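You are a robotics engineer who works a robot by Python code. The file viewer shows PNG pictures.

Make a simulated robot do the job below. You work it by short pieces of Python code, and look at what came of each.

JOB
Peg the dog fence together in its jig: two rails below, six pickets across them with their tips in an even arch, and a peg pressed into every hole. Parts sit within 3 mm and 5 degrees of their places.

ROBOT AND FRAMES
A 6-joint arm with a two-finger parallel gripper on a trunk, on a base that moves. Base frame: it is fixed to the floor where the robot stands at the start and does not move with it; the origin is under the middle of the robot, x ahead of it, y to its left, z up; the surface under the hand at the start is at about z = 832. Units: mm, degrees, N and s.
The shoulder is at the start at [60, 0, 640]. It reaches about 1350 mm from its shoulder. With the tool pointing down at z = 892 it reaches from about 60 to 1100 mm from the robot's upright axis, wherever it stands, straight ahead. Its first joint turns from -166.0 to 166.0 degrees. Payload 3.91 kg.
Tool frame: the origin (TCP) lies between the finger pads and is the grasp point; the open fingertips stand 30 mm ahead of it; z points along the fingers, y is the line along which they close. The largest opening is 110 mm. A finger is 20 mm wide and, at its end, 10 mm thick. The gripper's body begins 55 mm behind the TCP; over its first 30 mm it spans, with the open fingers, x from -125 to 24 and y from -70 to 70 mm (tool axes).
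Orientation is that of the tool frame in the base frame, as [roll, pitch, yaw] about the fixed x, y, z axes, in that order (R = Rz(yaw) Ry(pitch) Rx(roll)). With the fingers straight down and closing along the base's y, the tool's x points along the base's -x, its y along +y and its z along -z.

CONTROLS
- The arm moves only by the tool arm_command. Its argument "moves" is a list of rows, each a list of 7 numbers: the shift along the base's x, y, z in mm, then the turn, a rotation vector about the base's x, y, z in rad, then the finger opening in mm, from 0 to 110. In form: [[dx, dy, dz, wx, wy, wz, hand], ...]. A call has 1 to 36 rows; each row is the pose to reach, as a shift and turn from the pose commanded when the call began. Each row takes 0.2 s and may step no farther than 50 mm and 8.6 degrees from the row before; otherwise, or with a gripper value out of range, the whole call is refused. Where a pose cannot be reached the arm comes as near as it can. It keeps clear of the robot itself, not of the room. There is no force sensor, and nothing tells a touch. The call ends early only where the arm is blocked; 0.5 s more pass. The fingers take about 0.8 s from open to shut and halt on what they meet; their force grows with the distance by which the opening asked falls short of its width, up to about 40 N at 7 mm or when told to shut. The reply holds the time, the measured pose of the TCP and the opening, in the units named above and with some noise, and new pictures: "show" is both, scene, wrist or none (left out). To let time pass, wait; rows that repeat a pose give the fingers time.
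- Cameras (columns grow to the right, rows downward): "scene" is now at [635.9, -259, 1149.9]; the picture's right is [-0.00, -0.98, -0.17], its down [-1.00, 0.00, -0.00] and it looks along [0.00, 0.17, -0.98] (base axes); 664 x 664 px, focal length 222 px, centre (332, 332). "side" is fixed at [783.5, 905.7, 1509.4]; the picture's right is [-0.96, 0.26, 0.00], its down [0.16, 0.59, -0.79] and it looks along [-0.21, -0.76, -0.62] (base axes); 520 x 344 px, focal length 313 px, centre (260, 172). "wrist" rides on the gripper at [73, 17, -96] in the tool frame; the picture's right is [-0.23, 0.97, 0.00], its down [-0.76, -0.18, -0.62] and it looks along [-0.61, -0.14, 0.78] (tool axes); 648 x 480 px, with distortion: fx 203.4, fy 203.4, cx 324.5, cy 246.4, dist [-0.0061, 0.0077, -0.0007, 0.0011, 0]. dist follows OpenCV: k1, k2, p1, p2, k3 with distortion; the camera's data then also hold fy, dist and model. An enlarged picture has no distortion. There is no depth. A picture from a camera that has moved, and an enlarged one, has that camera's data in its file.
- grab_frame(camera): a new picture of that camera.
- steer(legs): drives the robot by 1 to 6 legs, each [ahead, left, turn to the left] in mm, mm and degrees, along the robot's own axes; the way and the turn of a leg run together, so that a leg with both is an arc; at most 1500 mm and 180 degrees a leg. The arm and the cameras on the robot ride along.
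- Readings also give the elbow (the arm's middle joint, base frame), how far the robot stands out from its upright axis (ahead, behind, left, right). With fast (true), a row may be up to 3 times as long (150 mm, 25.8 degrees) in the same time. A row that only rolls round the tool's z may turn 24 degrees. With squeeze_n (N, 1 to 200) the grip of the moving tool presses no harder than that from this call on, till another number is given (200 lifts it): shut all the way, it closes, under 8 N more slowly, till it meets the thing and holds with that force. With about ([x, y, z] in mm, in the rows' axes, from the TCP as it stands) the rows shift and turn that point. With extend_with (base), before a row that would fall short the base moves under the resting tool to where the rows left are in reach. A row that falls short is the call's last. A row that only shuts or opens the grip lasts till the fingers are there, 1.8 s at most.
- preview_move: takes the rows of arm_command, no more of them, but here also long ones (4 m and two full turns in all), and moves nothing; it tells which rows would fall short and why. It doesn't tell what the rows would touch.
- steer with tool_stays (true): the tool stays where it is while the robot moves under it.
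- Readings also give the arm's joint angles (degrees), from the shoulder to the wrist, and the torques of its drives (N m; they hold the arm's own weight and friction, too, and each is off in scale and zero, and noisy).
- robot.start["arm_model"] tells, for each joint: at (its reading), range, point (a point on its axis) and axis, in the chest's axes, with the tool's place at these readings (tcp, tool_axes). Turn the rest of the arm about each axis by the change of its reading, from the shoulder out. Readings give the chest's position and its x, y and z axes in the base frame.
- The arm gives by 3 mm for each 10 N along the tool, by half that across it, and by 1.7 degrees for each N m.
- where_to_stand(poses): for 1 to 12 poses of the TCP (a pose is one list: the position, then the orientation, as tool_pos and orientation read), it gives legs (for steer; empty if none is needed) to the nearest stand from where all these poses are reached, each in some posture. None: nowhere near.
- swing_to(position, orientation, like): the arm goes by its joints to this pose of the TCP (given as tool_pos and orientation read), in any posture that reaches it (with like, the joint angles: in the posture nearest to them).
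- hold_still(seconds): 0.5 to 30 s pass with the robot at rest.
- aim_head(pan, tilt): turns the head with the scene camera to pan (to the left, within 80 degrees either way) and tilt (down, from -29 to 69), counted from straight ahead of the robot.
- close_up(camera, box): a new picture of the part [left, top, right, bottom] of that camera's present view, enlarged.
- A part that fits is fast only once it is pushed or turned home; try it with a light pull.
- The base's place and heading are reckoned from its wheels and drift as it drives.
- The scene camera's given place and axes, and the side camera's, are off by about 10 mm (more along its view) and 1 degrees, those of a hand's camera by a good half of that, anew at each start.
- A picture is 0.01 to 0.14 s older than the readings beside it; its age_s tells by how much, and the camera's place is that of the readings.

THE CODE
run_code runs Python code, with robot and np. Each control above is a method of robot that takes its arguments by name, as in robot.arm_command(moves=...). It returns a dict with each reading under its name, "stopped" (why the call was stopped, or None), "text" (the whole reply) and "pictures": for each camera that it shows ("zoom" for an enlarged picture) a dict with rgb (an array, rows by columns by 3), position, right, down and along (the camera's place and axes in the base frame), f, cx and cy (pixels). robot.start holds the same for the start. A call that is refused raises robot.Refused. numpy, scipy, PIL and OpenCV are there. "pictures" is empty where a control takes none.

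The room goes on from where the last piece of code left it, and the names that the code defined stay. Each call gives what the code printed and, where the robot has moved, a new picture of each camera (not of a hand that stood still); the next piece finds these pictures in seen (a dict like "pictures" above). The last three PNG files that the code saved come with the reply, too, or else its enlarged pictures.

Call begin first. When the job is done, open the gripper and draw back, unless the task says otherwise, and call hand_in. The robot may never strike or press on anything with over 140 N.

Request:
begin()

```text
The code runs in /workdir/runs/start0.
time_s: 0.0
tool_pos: [526.0, -276.4, 1124.3]
orientation: [-180.0, -0.1, 180.0]
finger_gap: 109.8
joint angles: [30.8, -4.7, 0.0, 89.4, 0.0, 95.1, -30.8]
joint torques: [-0.75, -26.7, 2.63, -28.07, -0.23, 0.16, 0.12]
elbow: [58.7, 4.2, 1237.5]
robot x, y, heading: [-1.8, -2.9, -0.0]
stands out: [653.0, 305.0, 305.0, 347.0]
chest position: [61.7, -0.5, 639.3]
chest axes: [[1.0, 0.0, -0.0024], [0.0, 1.0, 0.0008], [0.0024, -0.0008, 1.0]]
head pan, tilt: [9.9, -0.2]
at 0 s; pictures: scene, wrist, side
```

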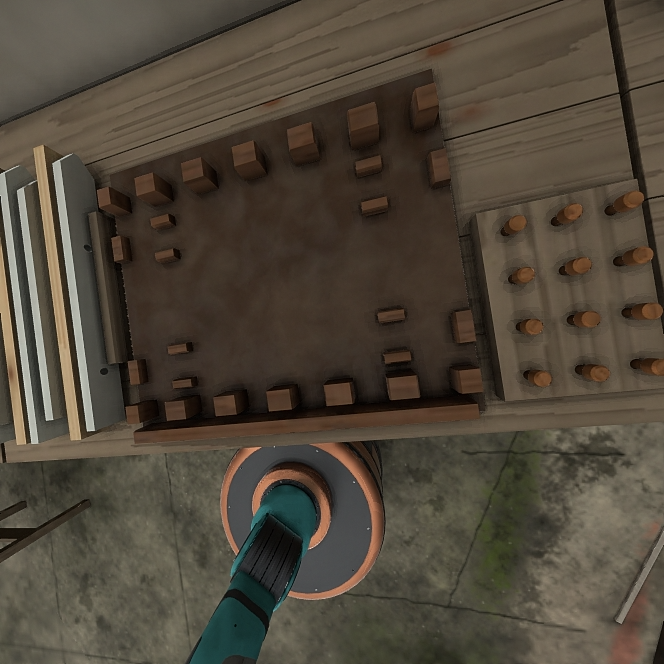

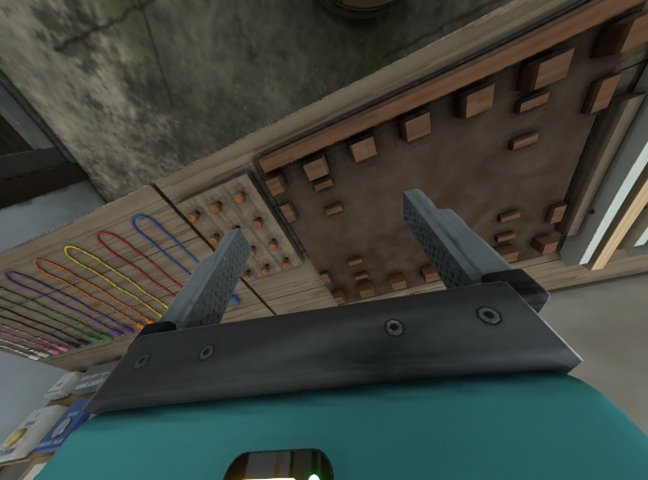

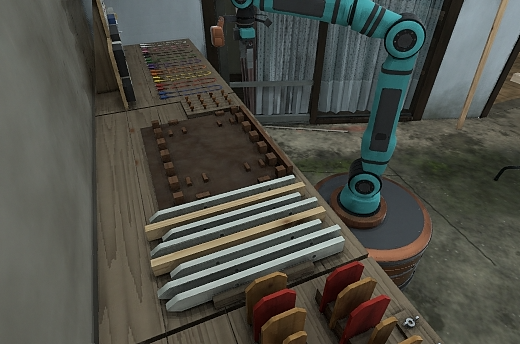

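```python
import json
print(robot.start.keys())
for k,v in robot.start.items():
    if k not in('pictures',): print(k, v)
for k,v in robot.start['pictures'].items():
    print(k, {a:b for a,b in v.items() if a!='rgb'})
r=robot.close_up(camera='side',box=[130,160,370,330])
print(r['text'])
print({a:b for a,b in r['pictures']['zoom'].items() if a!='rgb'}, r['pictures']['zoom']['rgb'].shape)
r=robot.close_up(camera='side',box=[130,70,310,210])
```

```text
dict_keys(['stopped', 'text', 'time_s', 'tool_pos', 'orientation', 'finger_gap', 'joint angles', 'joint torques', 'elbow', 'robot x, y, heading', 'stands out', 'chest position', 'chest axes', 'head pan, tilt', 'pictures', 'arm_model'])
stopped None
text time_s: 0.0
tool_pos: [526.0, -276.4, 1124.3]
orientation: [-180.0, -0.1, 180.0]
finger_gap: 109.8
joint angles: [30.8, -4.7, 0.0, 89.4, 0.0, 95.1, -30.8]
joint torques: [-0.75, -26.7, 2.63, -28.07, -0.23, 0.16, 0.12]
elbow: [58.7, 4.2, 1237.5]
robot x, y, heading: [-1.8, -2.9, -0.0]
stands out: [653.0, 305.0, 305.0, 347.0]
chest position: [61.7, -0.5, 639.3]
chest axes: [[1.0, 0.0, -0.0024], [0.0, 1.0, 0.0008], [0.0024, -0.0008, 1.0]]
head pan, tilt: [9.9, -0.2]
time_s 0.0
tool_pos [526.0, -276.4, 1124.3]
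orientation [-180.0, -0.1, 180.0]
finger_gap 109.8
joint angles [30.8, -4.7, 0.0, 89.4, 0.0, 95.1, -30.8]
joint torques [-0.75, -26.7, 2.63, -28.07, -0.23, 0.16, 0.12]
elbow [58.7, 4.2, 1237.5]
robot x, y, heading [-1.8, -2.9, -0.0]
stands out [653.0, 305.0, 305.0, 347.0]
chest position [61.7, -0.5, 639.3]
chest axes [[1.0, 0.0, -0.0024], [0.0, 1.0, 0.0008], [0.0024, -0.0008, 1.0]]
head pan, tilt [9.9, -0.2]
arm_model {'at': [30.82, -4.66, 0.0, 89.44, 0.04, 95.13, -30.81], 'range': [[-164.0, 164.0], [-84.0, 118.0], [0.0, 0.0], [2.0, 147.0], [-164.0, 164.0], [-115.0, 115.0], [-172.0, 172.0]], 'point': [[-1.2, 0.4, -149.3], [-1.5, 0.5, 0.7], [-14.3, 8.1, 177.9], [-4.7, 2.1, 595.3], [141.3, -85.0, 657.6], [459.4, -274.9, 692.4], [459.7, -274.9, 622.4]], 'axis': [[0.0024, -0.0008, -1.0], [0.5124, 0.8588, 0.0005], [0.0, 0.0, 0.0], [0.5124, 0.8588, 0.0005], [0.855, -0.5102, 0.0933], [0.5123, 0.8588, 0.0011], [0.004, -0.0011, -1.0]], 'slides': [False, False, False, False, False, False, False], 'tcp': [460.3, -275.1, 487.4], 'tool_axes': [[-1.0, 0.0002, -0.004], [0.0002, 1.0, -0.0011], [0.004, -0.0011, -1.0]]}
scene {'position': array([ 635.9, -259. , 1149.9]), 'right': array([-3.000e-04, -9.850e-01, -1.727e-01]), 'down': array([-1.0e+00,  7.0e-04, -2.4e-03]), 'along': array([ 0.0025,  0.1727, -0.985 ]), 'f': 222.5, 'cx': 332.0, 'cy': 332.0, 'age_s': 0.045}
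wrist {'position': array([ 451.4, -259.5, 1220.8]), 'right': array([0.2282, 0.9736, 0.0011]), 'down': array([ 0.7622, -0.1794,  0.6219]), 'along': array([ 0.6057, -0.141 , -0.7831]), 'f': 203.4, 'cx': 324.5, 'cy': 246.4, 'fy': 203.4, 'dist': array([-0.0061,  0.0077, -0.0007,  0.0011,  0.    ]), 'model': 'radial', 'age_s': 0.042}
side {'position': array([ 783.5,  905.7, 1509.4]), 'right': array([-0.965 ,  0.2622,  0.    ]), 'down': array([ 0.1615,  0.5942, -0.7879]), 'along': array([-0.2066, -0.7604, -0.6158]), 'f': 313.4, 'cx': 260.0, 'cy': 172.0, 'age_s': 0.102}
2.02 times; it has an f, cx and cy of its own
{'position': array([ 783.5,  905.7, 1509.4]), 'right': array([-0.965 ,  0.2622,  0.    ]), 'down': array([ 0.1615,  0.5942, -0.7879]), 'along': array([-0.2066, -0.7604, -0.6158]), 'f': 634.2, 'cx': 280.2, 'cy': 24.3, 'age_s': 0.102} (344, 520, 3)
at 0 s; pictures: 002_zoom.png, 003_zoom.png
```

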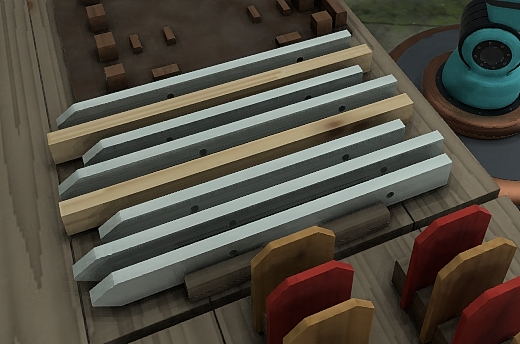

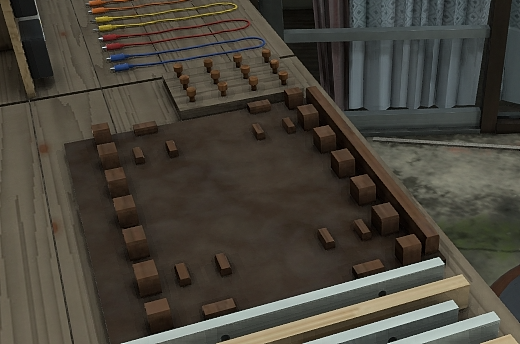

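```python
from PIL import Image, ImageDraw
import cv2, os, pickle
from scipy.spatial.transform import Rotation as Rot
def save(p,name,scale=1):
    im=Image.fromarray(p['rgb'] if isinstance(p,dict) else p)
    if scale!=1: im=im.resize((int(im.width*scale),int(im.height*scale)),Image.LANCZOS)
    im.save(name)
def ray(p,u,v):
    x=(u-p['cx'])/p['f']; y=(v-p['cy'])/p.get('fy',p['f'])
    if 'dist' in p and p['dist'] is not None:
        K=np.array([[p['f'],0,p['cx']],[0,p.get('fy',p['f']),p['cy']],[0,0,1]])
        x,y=cv2.undistortPoints(np.array([[[u,v]]],float),K,np.array(p['dist'],float))[0,0]
    d=np.array(p['right'])*x+np.array(p['down'])*y+np.array(p['along'])
    return np.array(p['position']),d/np.linalg.norm(d)
def onz(p,u,v,z):
    o,d=ray(p,u,v); return o+d*(z-o[2])/d[2]
def proj(p,X):
    X=np.atleast_2d(np.array(X,float))-p['position']
    c=np.stack([X@p['right'],X@p['down'],X@p['along']],1)
    x=c[:,0]/c[:,2]; y=c[:,1]/c[:,2]
    if 'dist' in p and p['dist'] is not None:
        k1,k2,p1,p2,k3=p['dist']; r2=x*x+y*y; k=1+k1*r2+k2*r2**2+k3*r2**3
        x,y=x*k+2*p1*x*y+p2*(r2+2*x*x), y*k+p1*(r2+2*y*y)+2*p2*x*y
    return np.stack([x*p['f']+p['cx'],y*p.get('fy',p['f'])+p['cy']],1)
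a=robot.close_up(camera='scene',box=[80,50,490,460])['pictures']['zoom']
b=robot.close_up(camera='scene',box=[460,190,664,410])['pictures']['zoom']
c=robot.close_up(camera='scene',box=[0,130,200,460])['pictures']['zoom']
print(a['rgb'].shape,b['rgb'].shape,c['rgb'].shape)
s=robot.start['pictures']['scene']
for uv in [(433,70),(483,410),(135,445),(97,178),(472,212),(500,400),(45,147),(78,438)]:
    print(uv,onz(s,*uv,835).round())
```

```text
(664, 664, 3) (664, 664, 3) (664, 664, 3)
(433, 70) [ 986. -341.  835.]
(483, 410) [ 536. -400.  835.]
(135, 445) [445. 136. 835.]
(97, 178) [909. 218. 835.]
(472, 212) [ 792. -388.  835.]
(500, 400) [ 550. -420.  835.]
(45, 147) [981. 339. 835.]
(78, 438) [447. 259. 835.]
at 0 s; pictures: 004_zoom.png, 005_zoom.png, 006_zoom.png
```

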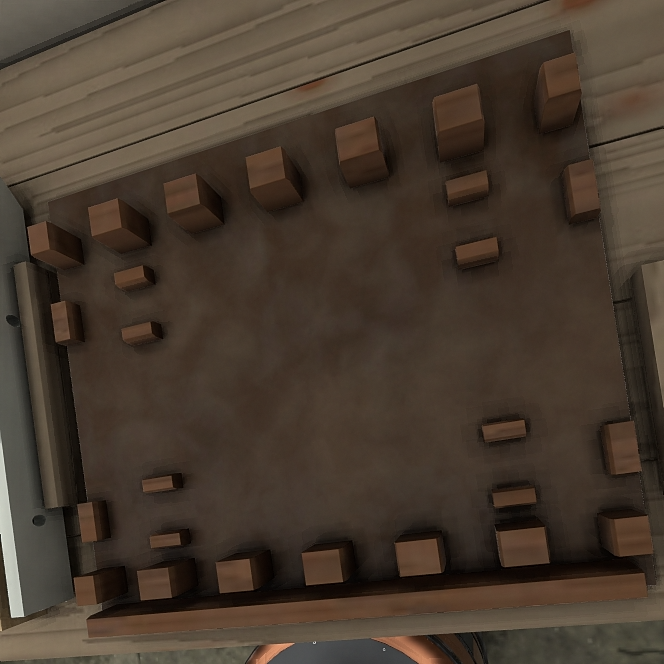

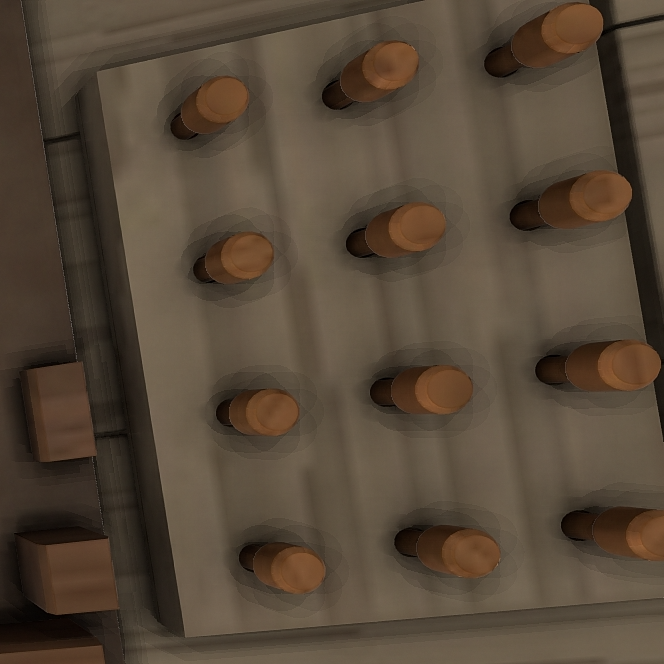

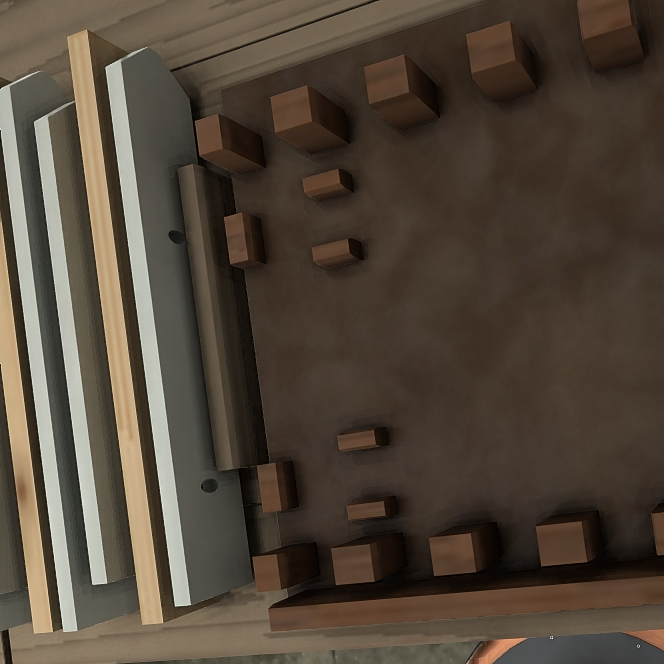

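```python
def Rof(o): return Rot.from_euler('xyz',o,degrees=True).as_matrix()
def oof(R): return Rot.from_matrix(R).as_euler('xyz',degrees=True)
def Rz(a): return Rot.from_euler('z',a,degrees=True).as_matrix()
def Rx(a): return Rot.from_euler('x',a,degrees=True).as_matrix()
def Ry(a): return Rot.from_euler('y',a,degrees=True).as_matrix()
RD=np.diag([-1.,1,-1])
class S: pass
st=S(); st.p=np.array(robot.start['tool_pos']); st.R=Rof(robot.start['orientation']); st.g=110; st.last=robot.start
def rows_to(way,step=40,astep=7,p0=None,R0=None,g0=None):
    p0=st.p if p0 is None else p0; R0=st.R if R0 is None else R0
    rows=[];p=p0.copy();R=R0.copy();g=st.g if g0 is None else g0
    for (q,Q,h) in way:
        q=p if q is None else np.array(q,float); Q=R if Q is None else Q; h=g if h is None else h
        rv=Rot.from_matrix(Q@R.T).as_rotvec()
        n=max(1,int(np.ceil(np.linalg.norm(q-p)/step-1e-6)),int(np.ceil(np.degrees(np.linalg.norm(rv))/astep-1e-6)))
        for i in range(1,n+1):
            pi=p+(q-p)*i/n; Ri=Rot.from_rotvec(rv*i/n).as_matrix()@R
            rows.append((pi,Ri,h))
        p,R,g=q,Q,h
    return rows
def rel(rows):
    return [[float(x) for x in list(pi-st.p)+list(Rot.from_matrix(Ri@st.R.T).as_rotvec())+[h]] for pi,Ri,h in rows]
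def brief(r):
    return 't=%.1f pos %s ori %s gap %s J %s T %s stop %s'%(r['time_s'],r['tool_pos'],r['orientation'],r['finger_gap'],r['joint angles'],r['joint torques'],r['stopped'])
def run(rows,quiet=False,**kw):
    while rows:
        ch=rows[:36]; rows=rows[36:]
        r=robot.arm_command(moves=rel(ch),**kw)
        st.last=r
        if r['stopped']:
            print('STOPPED',r['text']); st.p=np.array(r['tool_pos']); st.R=Rof(r['orientation']); st.g=ch[-1][2]
            raise RuntimeError('stopped')
        st.p,st.R,st.g=ch[-1]
    if not quiet: print(brief(r))
    return r
def go(p=None,R=None,g=None,step=40,astep=7,**kw):
    return run(rows_to([(p,R,g)],step,astep),**kw)
r=go([600,-100,1124],RD,show='both')
print(r['text'])
for k,v in r['pictures'].items():
    Rm=Rof(r['orientation'])
    print(k, Rm.T@(v['position']-r['tool_pos']), Rm.T@v['right'],Rm.T@v['down'],Rm.T@v['along'])
```

```text
t=2.2 pos [598.7, -97.7, 1124.7] ori [179.9, -0.2, 180.0] gap 109.8 J [10.5, -4.0, 0.0, 88.7, 0.0, 95.2, -10.5] T [-0.09, -27.65, 2.44, -28.23, -0.31, 0.19, 0.08] stop None
time_s: 2.2
tool_pos: [598.7, -97.7, 1124.7]
orientation: [179.9, -0.2, 180.0]
finger_gap: 109.8
joint angles: [10.5, -4.0, 0.0, 88.7, 0.0, 95.2, -10.5]
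joint torques: [-0.09, -27.65, 2.44, -28.23, -0.31, 0.19, 0.08]
elbow: [66.7, -0.7, 1237.0]
joints allow a turn about the tool's z of: [180.0, -160.0]
robot x, y, heading: [-1.8, -2.9, -0.0]
stands out: [727.0, 305.0, 305.0, 305.0]
chest position: [61.8, -0.2, 639.3]
chest axes: [[1.0, 0.0001, -0.0026], [-0.0001, 1.0, 0.0003], [0.0026, -0.0003, 1.0]]
head pan, tilt: [9.9, -0.2]
scene [-111.10926373   16.34568184  -26.15951452] [-1.03885741e-04 -9.85200443e-01  1.71281454e-01] [9.99988323e-01 7.91113940e-04 5.09203018e-03] [-0.00513793  0.17128078  0.98518851]
wrist [ 73.6343069   15.56690595 -95.61652727] [-2.27895819e-01  9.73701302e-01  1.03914076e-04] [-0.76032487 -0.17780984 -0.62476912] [-0.60833019 -0.14246303  0.78083383]
at 2 s; pictures: scene, wrist, side
```

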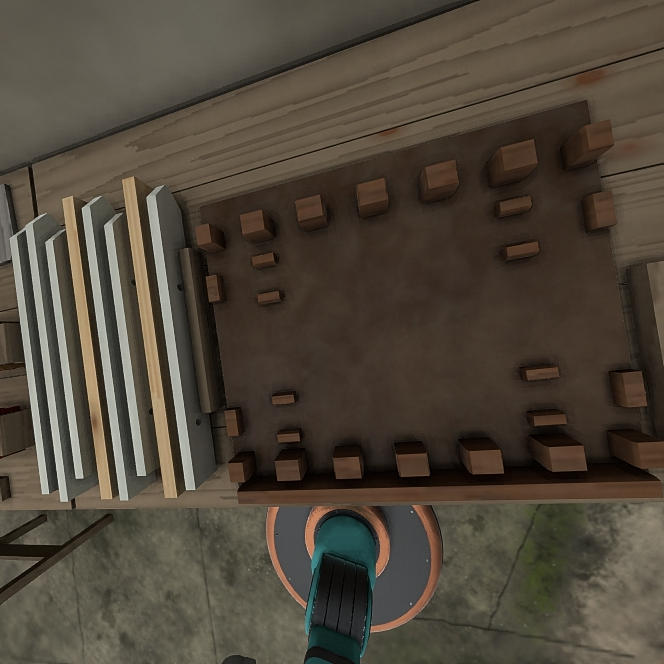

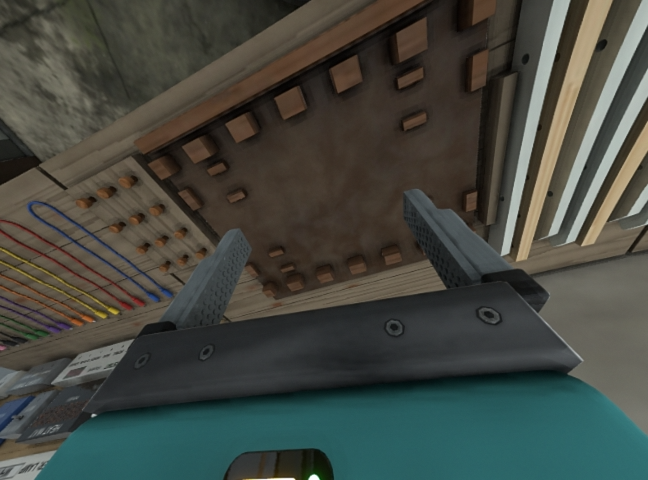

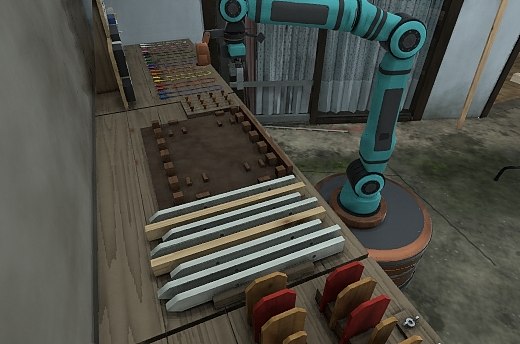

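```python
r=go([600,330,1124],RD,show='both')
p=r['pictures']['scene']
z=robot.close_up(camera='side',box=[170,20,330,160])['pictures']['zoom']
z=robot.close_up(camera='scene',box=[130,90,560,560])['pictures']['zoom']
```

```text
t=5.7 pos [598.2, 331.4, 1123.0] ori [-180.0, -0.2, 180.0] gap 109.8 J [-31.6, 4.1, 0.0, 79.8, 0.0, 96.0, 31.7] T [0.28, -39.44, 2.19, -28.34, -0.42, 0.18, 0.03] stop None
at 6 s; pictures: scene, wrist, side, 010_zoom.png, 011_zoom.png
```

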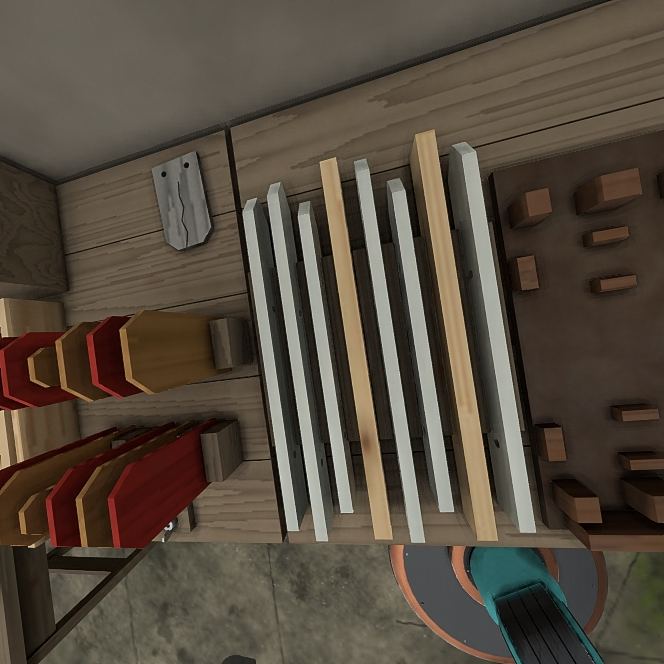

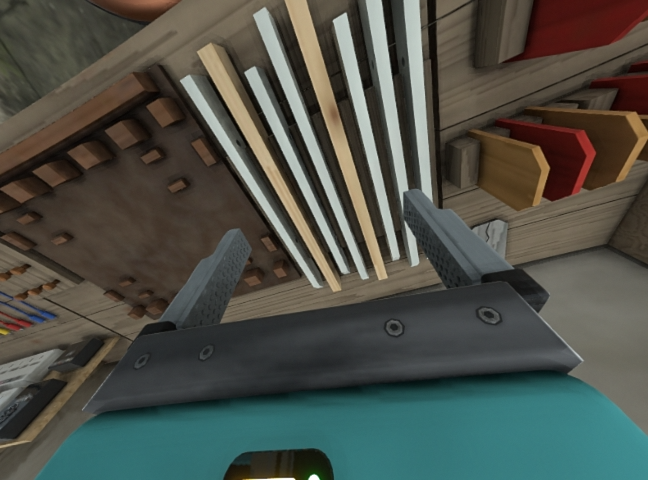

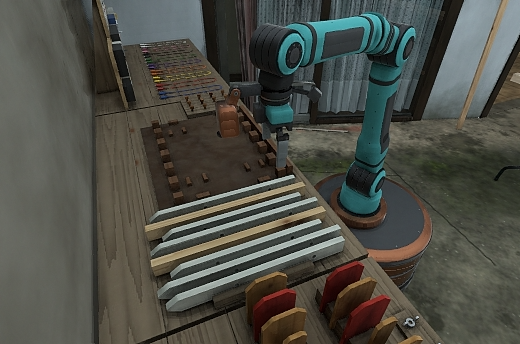

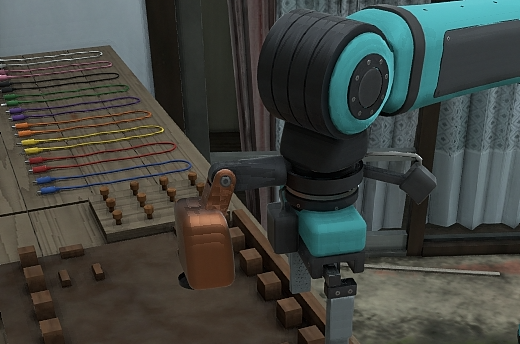

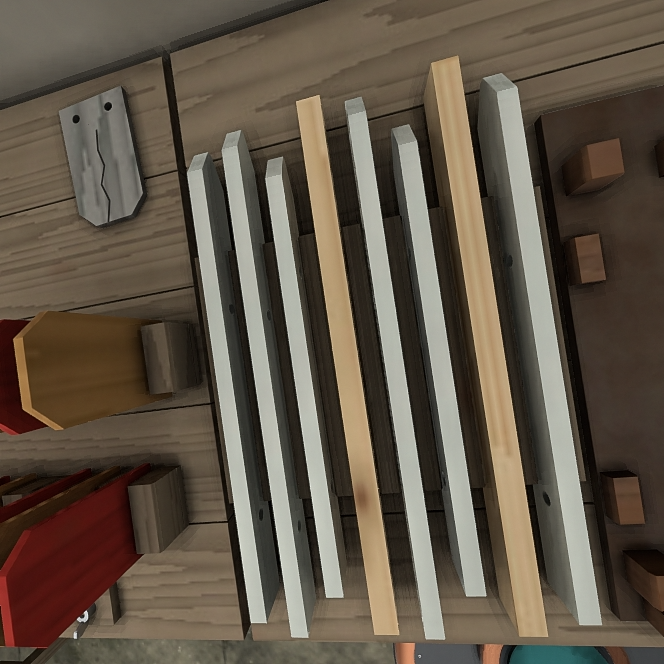

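```python
np.set_printoptions(precision=3,suppress=True,linewidth=160)
for i in range(5):
    r=robot.grab_frame(camera='scene'); p=r['pictures']['scene']
    print(r.get('tool_pos'),r.get('orientation'),p['position'],p['right'],p['along'], r.get('time_s'))
print(r['text'])
for i in range(4):
    r=robot.hold_still(seconds=0.5); print(brief(r))
r=robot.aim_head(pan=0,tilt=35); print(r['text'])
v=r['pictures']['scene'];Rm=Rof(r['orientation'])
print(Rm.T@(v['position']-r['tool_pos']), Rm.T@v['right'],Rm.T@v['down'],Rm.T@v['along'])
z=robot.close_up(camera='side',box=[190,60,330,180])['pictures']['zoom']
```

```text
None None [ 708.4  349.1 1150.4] [-0.    -0.985 -0.172] [ 0.001  0.172 -0.985] None
None None [ 708.4  349.1 1150.4] [-0.    -0.985 -0.172] [ 0.001  0.172 -0.985] None
None None [ 708.4  349.1 1150.4] [-0.    -0.985 -0.172] [ 0.001  0.172 -0.985] None
None None [ 708.4  349.1 1150.4] [-0.    -0.985 -0.172] [ 0.001  0.172 -0.985] None
None None [ 708.4  349.1 1150.4] [-0.    -0.985 -0.172] [ 0.001  0.172 -0.985] None
taken
t=6.2 pos [598.3, 331.3, 1123.0] ori [-180.0, -0.2, 180.0] gap 109.8 J [-31.6, 4.1, 0.0, 79.8, 0.0, 96.0, 31.7] T [-0.11, -38.97, 2.28, -27.99, -0.45, 0.14, 0.08] stop None
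t=6.7 pos [598.3, 331.3, 1123.0] ori [-180.0, -0.2, 180.0] gap 109.8 J [-31.6, 4.1, 0.0, 79.8, 0.0, 96.0, 31.7] T [-0.26, -38.68, 2.72, -27.6, -0.49, 0.17, 0.09] stop None
t=7.2 pos [598.3, 331.3, 1123.0] ori [-180.0, -0.2, 180.0] gap 109.8 J [-31.6, 4.1, 0.0, 79.8, 0.0, 96.0, 31.7] T [-0.53, -38.92, 2.48, -27.91, -0.43, 0.12, 0.1] stop None
t=7.7 pos [598.3, 331.3, 1123.0] ori [-180.0, -0.2, 180.0] gap 109.8 J [-31.6, 4.1, 0.0, 79.8, 0.0, 96.0, 31.7] T [-0.35, -38.89, 2.75, -27.92, -0.46, 0.2, 0.11] stop None
time_s: 9.1
tool_pos: [598.3, 331.3, 1123.0]
orientation: [-180.0, -0.2, 180.0]
finger_gap: 109.8
joint angles: [-31.6, 4.1, 0.0, 79.8, 0.0, 96.0, 31.7]
joint torques: [-0.39, -38.68, 2.45, -28.16, -0.42, 0.14, 0.1]
elbow: [134.9, 47.1, 1226.2]
robot x, y, heading: [-1.8, -2.9, -0.0]
stands out: [708.0, 305.0, 401.0, 305.0]
chest position: [61.4, 0.6, 639.0]
chest axes: [[1.0, 0.0, -0.003], [0.0, 1.0, -0.0013], [0.003, 0.0013, 1.0]]
head pan, tilt: [1.4, 30.0]
cut short: leg 1
[-53.804   2.2   -27.688] [ 0.    -1.     0.024] [ 0.867 -0.012 -0.498] [0.498 0.021 0.867]
at 9 s; pictures: scene, wrist, side, 023_zoom.png
```

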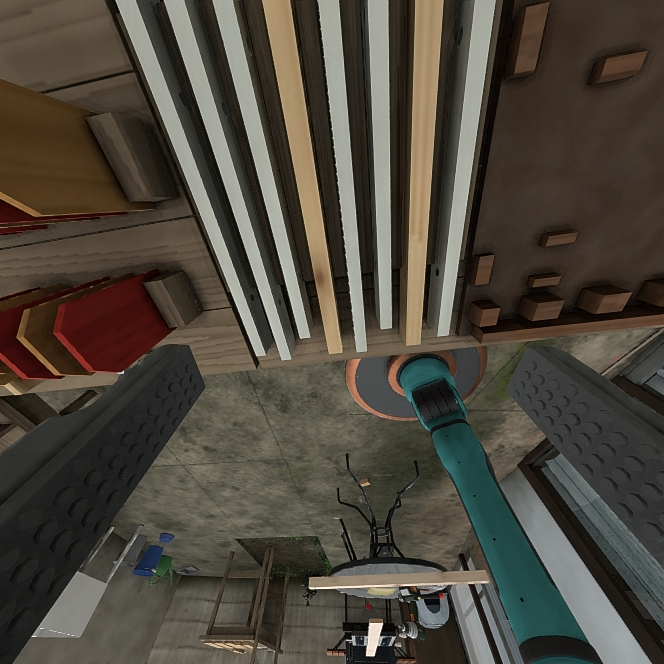

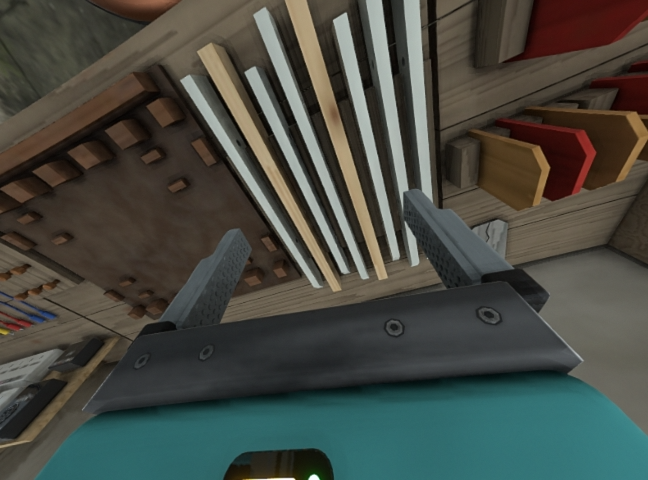

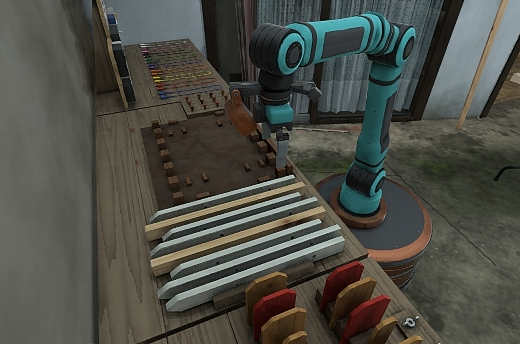

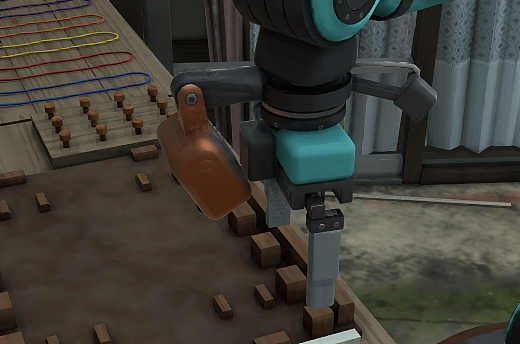

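```python
r=robot.aim_head(pan=0,tilt=17); print(r['head pan, tilt'],r['stopped'],r['text'][-60:])
views=[]
def snap(tag=''):
    r=robot.hold_still(seconds=0.5)
    s=robot.grab_frame(camera='scene')['pictures']['scene']
    w=robot.grab_frame(camera='wrist')['pictures']['wrist']
    v=dict(tag=tag,p=np.array(r['tool_pos']),R=Rof(r['orientation']),scene=s,wrist=w,cmd=(st.p.copy(),st.R.copy()),J=r['joint angles'],gap=r['finger_gap'],chest=(r['chest position'],r['chest axes']))
    views.append(v); return v
poses=[([700,330,1124],0,0,0),([760,200,1080],30,0,0),([640,100,1100],-30,0,0),([720,0,1150],0,0,-12),([700,-100,1060],60,0,0),([700,-200,1100],90,0,0),([680,-300,1100],20,12,0),([680,-420,1060],0,0,0),([700,-250,1080],-45,0,0),([700,-100,1100],-90,0,0),([680,-50,1020],0,0,0)]
for p,y,rx,ry in poses:
    go(p,Rz(y)@Rx(rx)@Ry(ry)@RD)
    v=snap('cal')
    s=v['scene']; print('   ',v['R'].T@(s['position']-v['p']), v['R'].T@s['along'], v['p']-v['cmd'][0])
ims=[cv2.resize(v['scene']['rgb'],(332,332)) for v in views]
while len(ims)%4: ims.append(ims[0]*0)
save(np.vstack([np.hstack(ims[i:i+4]) for i in range(0,len(ims),4)]),'mos.png')
```

```text
[0.0, 16.9] None  -0.0013], [0.003, 0.0013, 1.0]]
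head pan, tilt: [0.0, 16.9]
t=11.4 pos [697.0, 331.1, 1124.5] ori [-180.0, -0.2, 180.0] gap 109.8 J [-27.4, 13.1, 0.0, 68.5, 0.1, 98.3, 27.5] T [-0.66, -48.57, 2.52, -27.96, -0.49, 0.06, 0.07] stop None
    [-77.023   0.    -22.169] [0.289 0.    0.957] [-0.3  1.1 -0.1]
t=13.4 pos [758.8, 199.9, 1082.3] ori [-179.9, 0.2, -149.9] gap 109.8 J [-15.9, 12.9, 0.0, 73.4, -0.1, 93.2, -14.1] T [-0.47, -50.36, 2.41, -27.39, -0.4, 0.09, 0.05] stop None
    [-77.656  -0.394 -20.364] [0.291 0.002 0.957] [-0.8  0.   1.8]
t=16.6 pos [639.6, 99.1, 1100.5] ori [-179.9, -0.1, 149.9] gap 109.8 J [-9.8, -0.6, 0.0, 87.7, 0.0, 92.8, 39.8] T [-0.32, -31.74, 2.28, -28.32, -0.51, 0.3, 0.07] stop None
    [-77.42    0.037 -22.006] [0.287 0.001 0.958] [-0.4 -0.9  0.5]
t=18.8 pos [718.6, -0.3, 1150.9] ori [180.0, 11.9, -179.8] gap 109.8 J [0.0, 2.9, 0.0, 78.8, 0.0, 86.0, -0.1] T [-0.52, -37.87, 2.5, -27.48, -0.47, -0.28, 0.11] stop None
    [-78.012   0.875 -21.986] [0.289 0.    0.957] [-1.4 -0.1  0.8]
t=21.9 pos [698.8, -101.2, 1059.6] ori [179.9, -0.1, -120.1] gap 109.8 J [8.9, 4.7, 0.0, 85.8, 0.0, 89.3, -68.9] T [-0.55, -40.14, 2.21, -28.57, -0.31, 0.25, 0.12] stop None
    [-78.832   0.566 -22.737] [ 0.29  -0.     0.957] [-1.2 -1.1 -0.3]
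t=23.9 pos [697.5, -198.9, 1099.9] ori [179.9, 0.0, -90.0] gap 109.8 J [17.4, 7.5, 0.0, 78.4, 0.1, 94.1, -107.3] T [-0.2, -42.31, 2.53, -28.03, -0.38, 0.36, 0.07] stop None
    [-78.164  -1.287 -22.041] [0.289 0.    0.957] [-2.4  1.1 -0.1]
t=27.2 pos [678.6, -299.8, 1100.8] ori [167.7, 0.2, -159.9] gap 109.8 J [28.4, 12.4, 0.0, 72.4, 8.5, 103.9, -47.1] T [-0.09, -49.96, 2.28, -27.75, -0.19, 0.44, 0.0] stop None
    [-78.019   0.157 -21.795] [0.292 0.    0.956] [-1.5  0.1  0.8]
t=29.1 pos [677.7, -419.4, 1060.8] ori [179.9, 0.1, 179.8] gap 109.8 J [34.3, 14.8, 0.0, 73.0, 0.2, 91.7, -34.1] T [-0.56, -53.63, 2.56, -27.9, -0.3, 0.15, 0.09] stop None
    [-78.375  -0.063 -21.227] [ 0.29  -0.001  0.957] [-2.1  0.5  0.7]
t=32.1 pos [697.9, -249.5, 1080.8] ori [-179.8, -0.3, 135.0] gap 109.8 J [21.3, 8.8, 0.0, 78.7, -0.1, 92.4, 23.6] T [-0.83, -46.65, 2.13, -28.38, -0.39, 0.18, 0.1] stop None
    [-78.09    0.488 -22.311] [0.287 0.001 0.958] [-2.4  0.8  1.3]
t=35.2 pos [698.7, -98.5, 1099.6] ori [-179.8, -0.1, 90.0] gap 109.8 J [8.8, 5.3, 0.0, 81.0, 0.1, 93.7, 81.2] T [0.01, -40.58, 2.3, -28.66, -0.41, 0.21, 0.07] stop None
    [-78.361   1.221 -22.641] [0.291 0.001 0.957] [-1.4  1.5 -0.3]
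t=38.8 pos [677.6, -50.0, 1020.4] ori [179.7, -0.1, -179.9] gap 109.8 J [4.7, 2.1, 0.0, 93.0, 0.2, 84.8, -4.6] T [0.49, -37.02, 2.5, -28.28, -0.37, 0.04, 0.06] stop None
    [-79.362   0.113 -21.638] [0.292 0.    0.957] [-2.4  0.   0.5]
at 39 s; pictures: scene, wrist, side, mos.png
```

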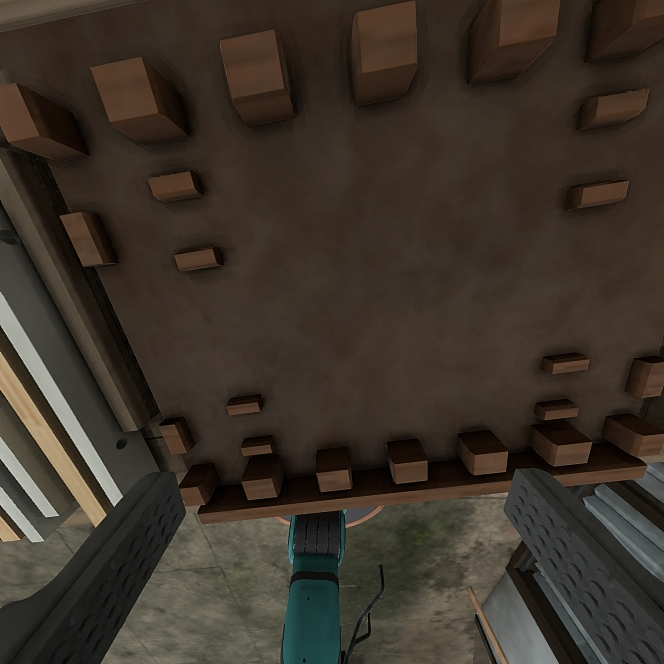

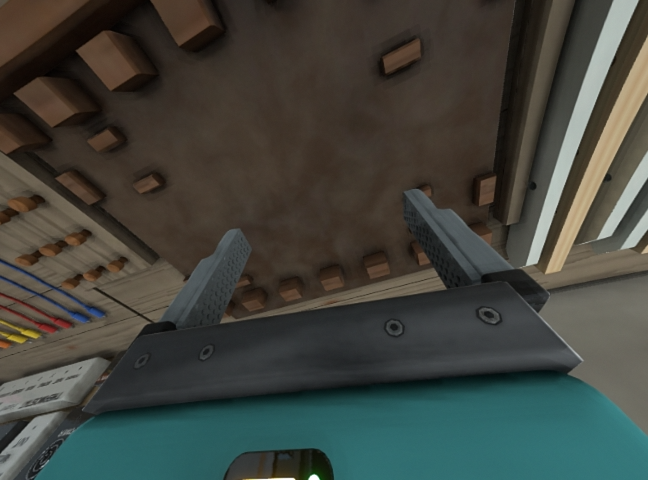

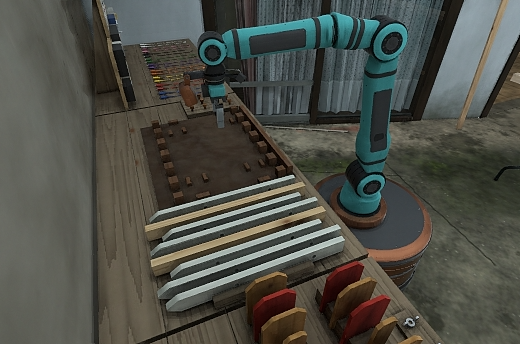

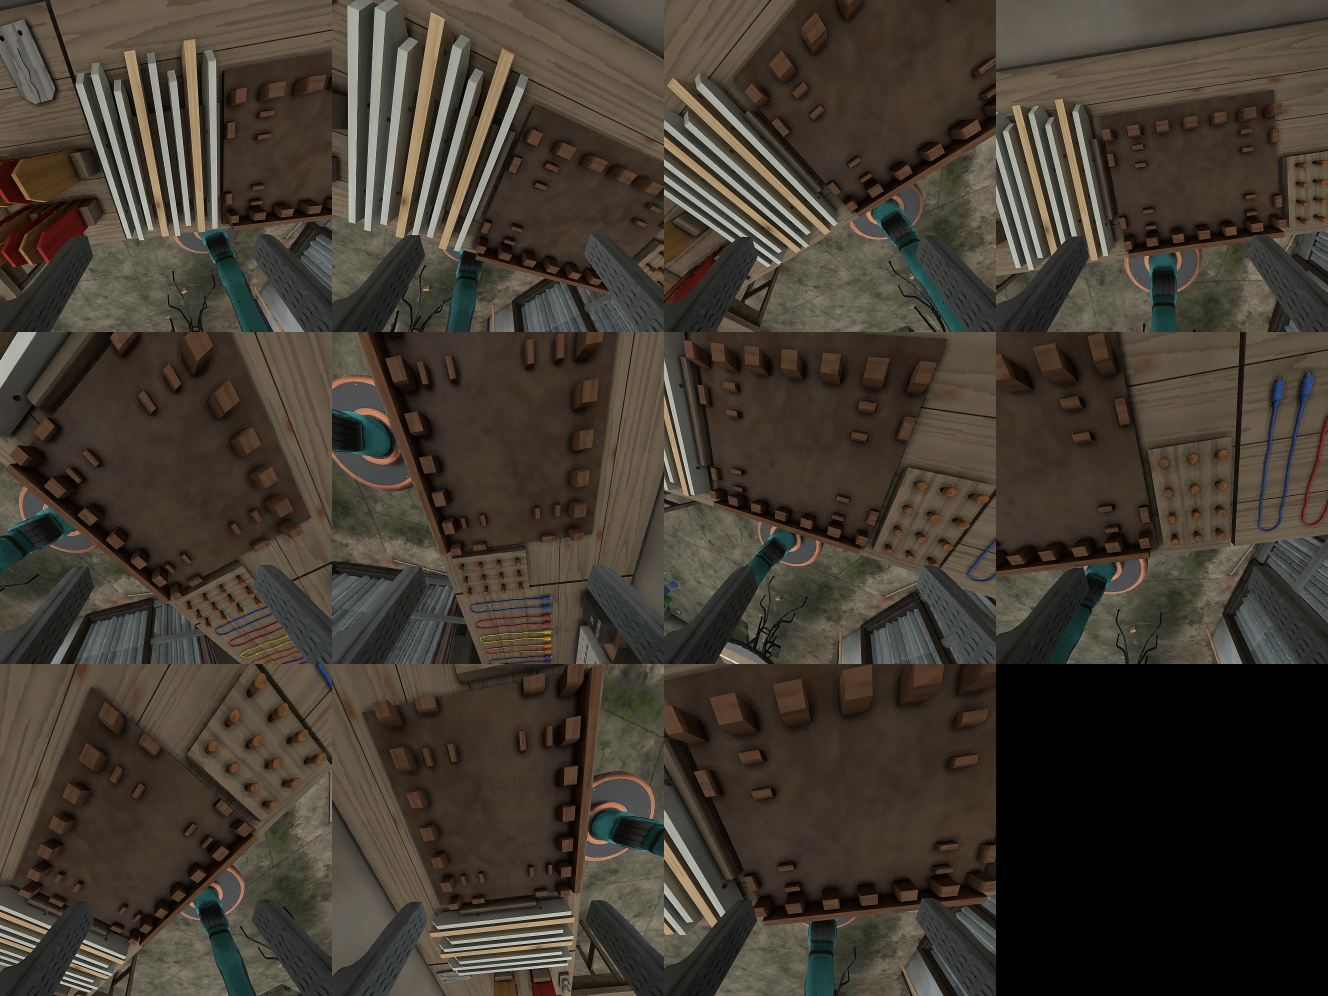

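```python
def camT(p):
    T=np.eye(4); M=np.stack([p['right'],p['down'],p['along']],1); U,_,Vt=np.linalg.svd(M); T[:3,:3]=U@Vt; T[:3,3]=p['position']; return T
def mkT(p,R):
    T=np.eye(4);T[:3,:3]=R;T[:3,3]=p;return T
def t6(T): return np.r_[T[:3,3],np.degrees(Rot.from_matrix(T[:3,:3]).as_rotvec())]
def T6(x): return mkT(x[:3],Rot.from_rotvec(np.radians(x[3:6])).as_matrix())
inv=np.linalg.inv
for v in views:
    print(t6(inv(camT(v['wrist']))@camT(v['scene'])), t6(inv(mkT(v['p'],v['R']))@camT(v['wrist'])))
print(np.mean([t6(inv(mkT(v['p'],v['R']))@camT(v['wrist'])) for v in views],0))
print(np.mean([t6(inv(mkT(v['p'],v['R']))@camT(v['scene'])) for v in views],0))
```

```text
[ 18.398  74.24  153.156   3.542 -77.815 147.88 ] [ 76.833  16.8   -95.332 -27.569 -34.576  98.716]
[ 17.506  72.221 152.247   3.665 -77.863 147.814] [ 73.809  16.91  -94.259 -27.515 -34.529  98.789]
[ 19.147  72.903 153.577   3.785 -77.801 147.876] [ 75.933  16.61  -96.004 -27.502 -34.851  98.799]
[ 18.733  72.352 153.223   3.712 -77.783 147.925] [ 74.486  17.162 -96.432 -27.454 -34.654  98.666]
[ 16.922  72.364 152.81    3.69  -77.807 147.868] [ 72.957  18.659 -96.94  -27.409 -34.647  98.699]
[ 17.815  72.043 151.394   3.69  -77.689 147.922] [ 72.694  15.607 -95.419 -27.417 -34.592  98.712]
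[ 18.559  72.864 152.901   3.79  -77.768 147.895] [ 74.415  16.923 -96.06  -27.262 -34.615  98.737]
[ 17.985  72.333 152.702   3.727 -77.813 147.835] [ 73.598  17.171 -95.257 -27.37  -34.751  98.695]
[ 19.382  71.842 152.633   3.708 -77.841 147.895] [ 74.043  15.786 -96.169 -27.643 -34.73   98.606]
[ 18.135  72.05  151.638   3.641 -77.738 147.884] [ 72.668  17.764 -96.336 -27.452 -34.486  98.777]
[ 18.424  72.87  152.759   3.564 -77.871 147.887] [ 73.067  16.901 -95.585 -27.42  -34.588  98.79 ]
[ 74.046  16.936 -95.8   -27.456 -34.638  98.726]
[-78.119   0.156 -21.901 -13.238  13.206 -89.264]
at 39 s; pictures: none, as the robot has not moved
```

```python
import time
from scipy.optimize import least_squares
from scipy.sparse import lil_matrix
Xs0=T6(np.mean([t6(inv(mkT(v['p'],v['R']))@camT(v['scene'])) for v in views],0))
Xw0=T6(np.mean([t6(inv(mkT(v['p'],v['R']))@camT(v['wrist'])) for v in views],0))
def avgT(Ts):
    return mkT(np.mean([T[:3,3] for T in Ts],0),Rot.from_matrix(np.array([T[:3,:3] for T in Ts])).mean().as_matrix())
def toolT(v): return avgT([mkT(v['p'],v['R']),camT(v['scene'])@inv(Xs0),camT(v['wrist'])@inv(Xw0)])
for v in views: v['T0']=toolT(v); print(t6(inv(mkT(*v['cmd']))@v['T0']), v['T0'][:3,3]-v['cmd'][0])
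def withT(p,T):
    q=dict(p); q['position']=T[:3,3].copy(); q['right']=T[:3,0].copy(); q['down']=T[:3,1].copy(); q['along']=T[:3,2].copy(); return q
def ortho(p,x0,x1,y0,y1,z,res=1.0,Tw=np.eye(4)):
    # picture up = +x, left = +y
    xs=np.arange(x1,x0,-res); ys=np.arange(y1,y0,-res)
    X,Y=np.meshgrid(xs,ys,indexing='ij')
    P=np.stack([X.ravel(),Y.ravel(),np.full(X.size,z)],1)@Tw[:3,:3].T+Tw[:3,3]
    uv=proj(p,P); dep=(P-p['position'])@p['along']; uv[dep<5]=-100
    uv=(uv-0.5).reshape(X.shape+(2,)).astype(np.float32)
    return cv2.remap(p['rgb'],uv[...,0],uv[...,1],cv2.INTER_CUBIC)
o=[ortho(withT(v['scene'],v['T0']@Xs0),400,1050,-600,520,845,1.0) for v in views]
save(np.vstack([o[3],o[0]]),'o.png')
```

```text
[ 1.565  1.065  0.163 -0.032  0.179 -0.02 ] [-1.565  1.065 -0.163]
[ 0.792  0.275 -0.791  0.025 -0.064  0.002] [-0.823 -0.158  0.791]
[ 0.669 -1.178 -0.609  0.029  0.2   -0.118] [-1.168 -0.685  0.609]
[ 1.371  0.209 -1.304 -0.008  0.085 -0.121] [-1.612  0.209  0.99 ]
[ 0.967  1.168 -0.367 -0.075  0.12   0.086] [-1.495 -0.253  0.367]
[-1.541  1.469  0.219 -0.199  0.107  0.08 ] [-1.469  1.541 -0.219]
[ 1.629  0.699 -0.704 -0.266 -0.068 -0.227] [-1.714 -0.052  0.834]
[ 1.865  0.407 -0.316  0.074 -0.197  0.099] [-1.865  0.407  0.316]
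[ 2.139 -1.385 -1.564  0.188  0.185 -0.058] [-2.491  0.533  1.564]
[ 1.016 -0.709 -0.099  0.142  0.148 -0.008] [-0.709  1.016  0.099]
[ 1.708  0.013 -0.36  -0.299  0.153  0.048] [-1.708  0.013  0.36 ]
at 39 s; pictures: o.png
```

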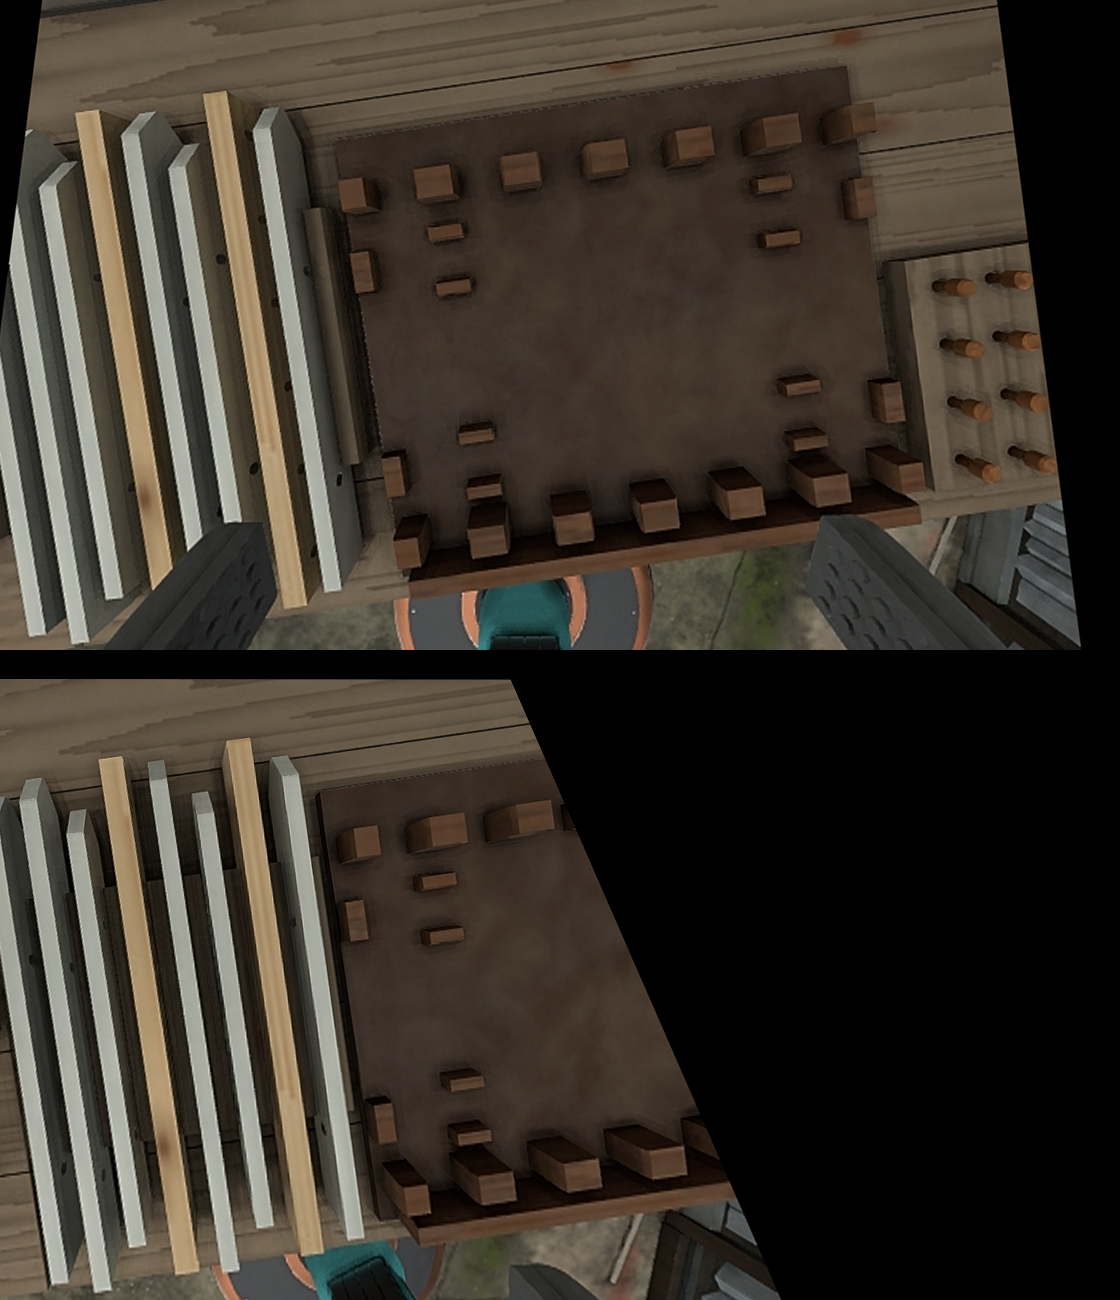

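```python
t0=time.time()
sift=cv2.SIFT_create(nfeatures=3000,contrastThreshold=0.015)
clahe=cv2.createCLAHE(3.0,(8,8))
def fmask(cam):
    if cam=='scene':
        m=np.full((664,664),255,np.uint8)
        cv2.fillPoly(m,[np.array([[0,590],[140,460],[195,465],[195,520],[115,664],[0,664]]),np.array([[664,560],[550,460],[500,460],[495,520],[570,664],[664,664]])],0)
    else:
        m=np.full((480,648),255,np.uint8)
        cv2.fillPoly(m,[np.array([[0,480],[75,410],[135,320],[230,220],[260,240],[230,315],[440,280],[395,220],[398,182],[425,182],[555,280],[590,360],[648,420],[648,480]])],0)
    return m
def feats(v,cam):
    p=withT(v[cam],v['T0']@(Xs0 if cam=='scene' else Xw0))
    x0,x1,y0,y1,z,res=380,1120,-750,650,850,1.0
    im=ortho(p,x0,x1,y0,y1,z,res); q=dict(p); q['rgb']=fmask(cam); m=ortho(q,x0,x1,y0,y1,z,res)
    m=cv2.erode((m>250).astype(np.uint8)*255,np.ones((9,9)))
    g=clahe.apply(cv2.GaussianBlur(cv2.cvtColor(im,cv2.COLOR_RGB2GRAY),(0,0),0.8))
    kp=sift.detect(g,m)
    seen_=set();k2=[]
    for k in kp:
        key=(round(k.pt[0]),round(k.pt[1]))
        if key in seen_ or k.size>14: continue
        seen_.add(key);k.angle=0;k2.append(k)
    kp,d=sift.compute(g,k2)
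    P=np.array([[x1-(k.pt[1]-0.25)*res,y1-(k.pt[0]-0.25)*res,z] for k in kp])
    return p,proj(p,P),d,P
F=[(i,c)+feats(v,c) for i,v in enumerate(views) for c in('scene','wrist')]
print([len(f[3]) for f in F],time.time()-t0)
bf=cv2.BFMatcher()
pairs=[]
def tri(os_,ds):
    A=sum(np.eye(3)-np.outer(d,d) for d in ds); b=sum((np.eye(3)-np.outer(d,d))@o for o,d in zip(os_,ds))
    return np.linalg.solve(A,b)
for a in range(len(F)):
    for b in range(a+1,len(F)):
        ms=bf.knnMatch(F[a][4],F[b][4],k=2)
        for m,n in ms:
            if m.distance<0.72*n.distance and m.distance<230 and np.linalg.norm(F[a][5][m.queryIdx]-F[b][5][m.trainIdx])<70:
                oa=F[a][2]['position'];ob=F[b][2]['position'];da=F[a][5][m.queryIdx]-oa;db=F[b][5][m.trainIdx]-ob
                da/=np.linalg.norm(da);db/=np.linalg.norm(db)
                if da@db>0.998: continue
                X=tri([oa,ob],[da,db])
                if 790<X[2]<930 and np.linalg.norm(np.cross(X-oa,da))<10: pairs.append((a,m.queryIdx,b,m.trainIdx))
print(len(pairs),time.time()-t0)
```

```text
[2469, 1527, 1755, 1001, 2110, 1484, 2210, 1597, 1975, 1054, 2133, 760, 2219, 1719, 2217, 1608, 1920, 1483, 2205, 853, 1326, 916] 33.38868761062622
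6422 65.27092003822327
at 39 s; pictures: none, as the robot has not moved
```

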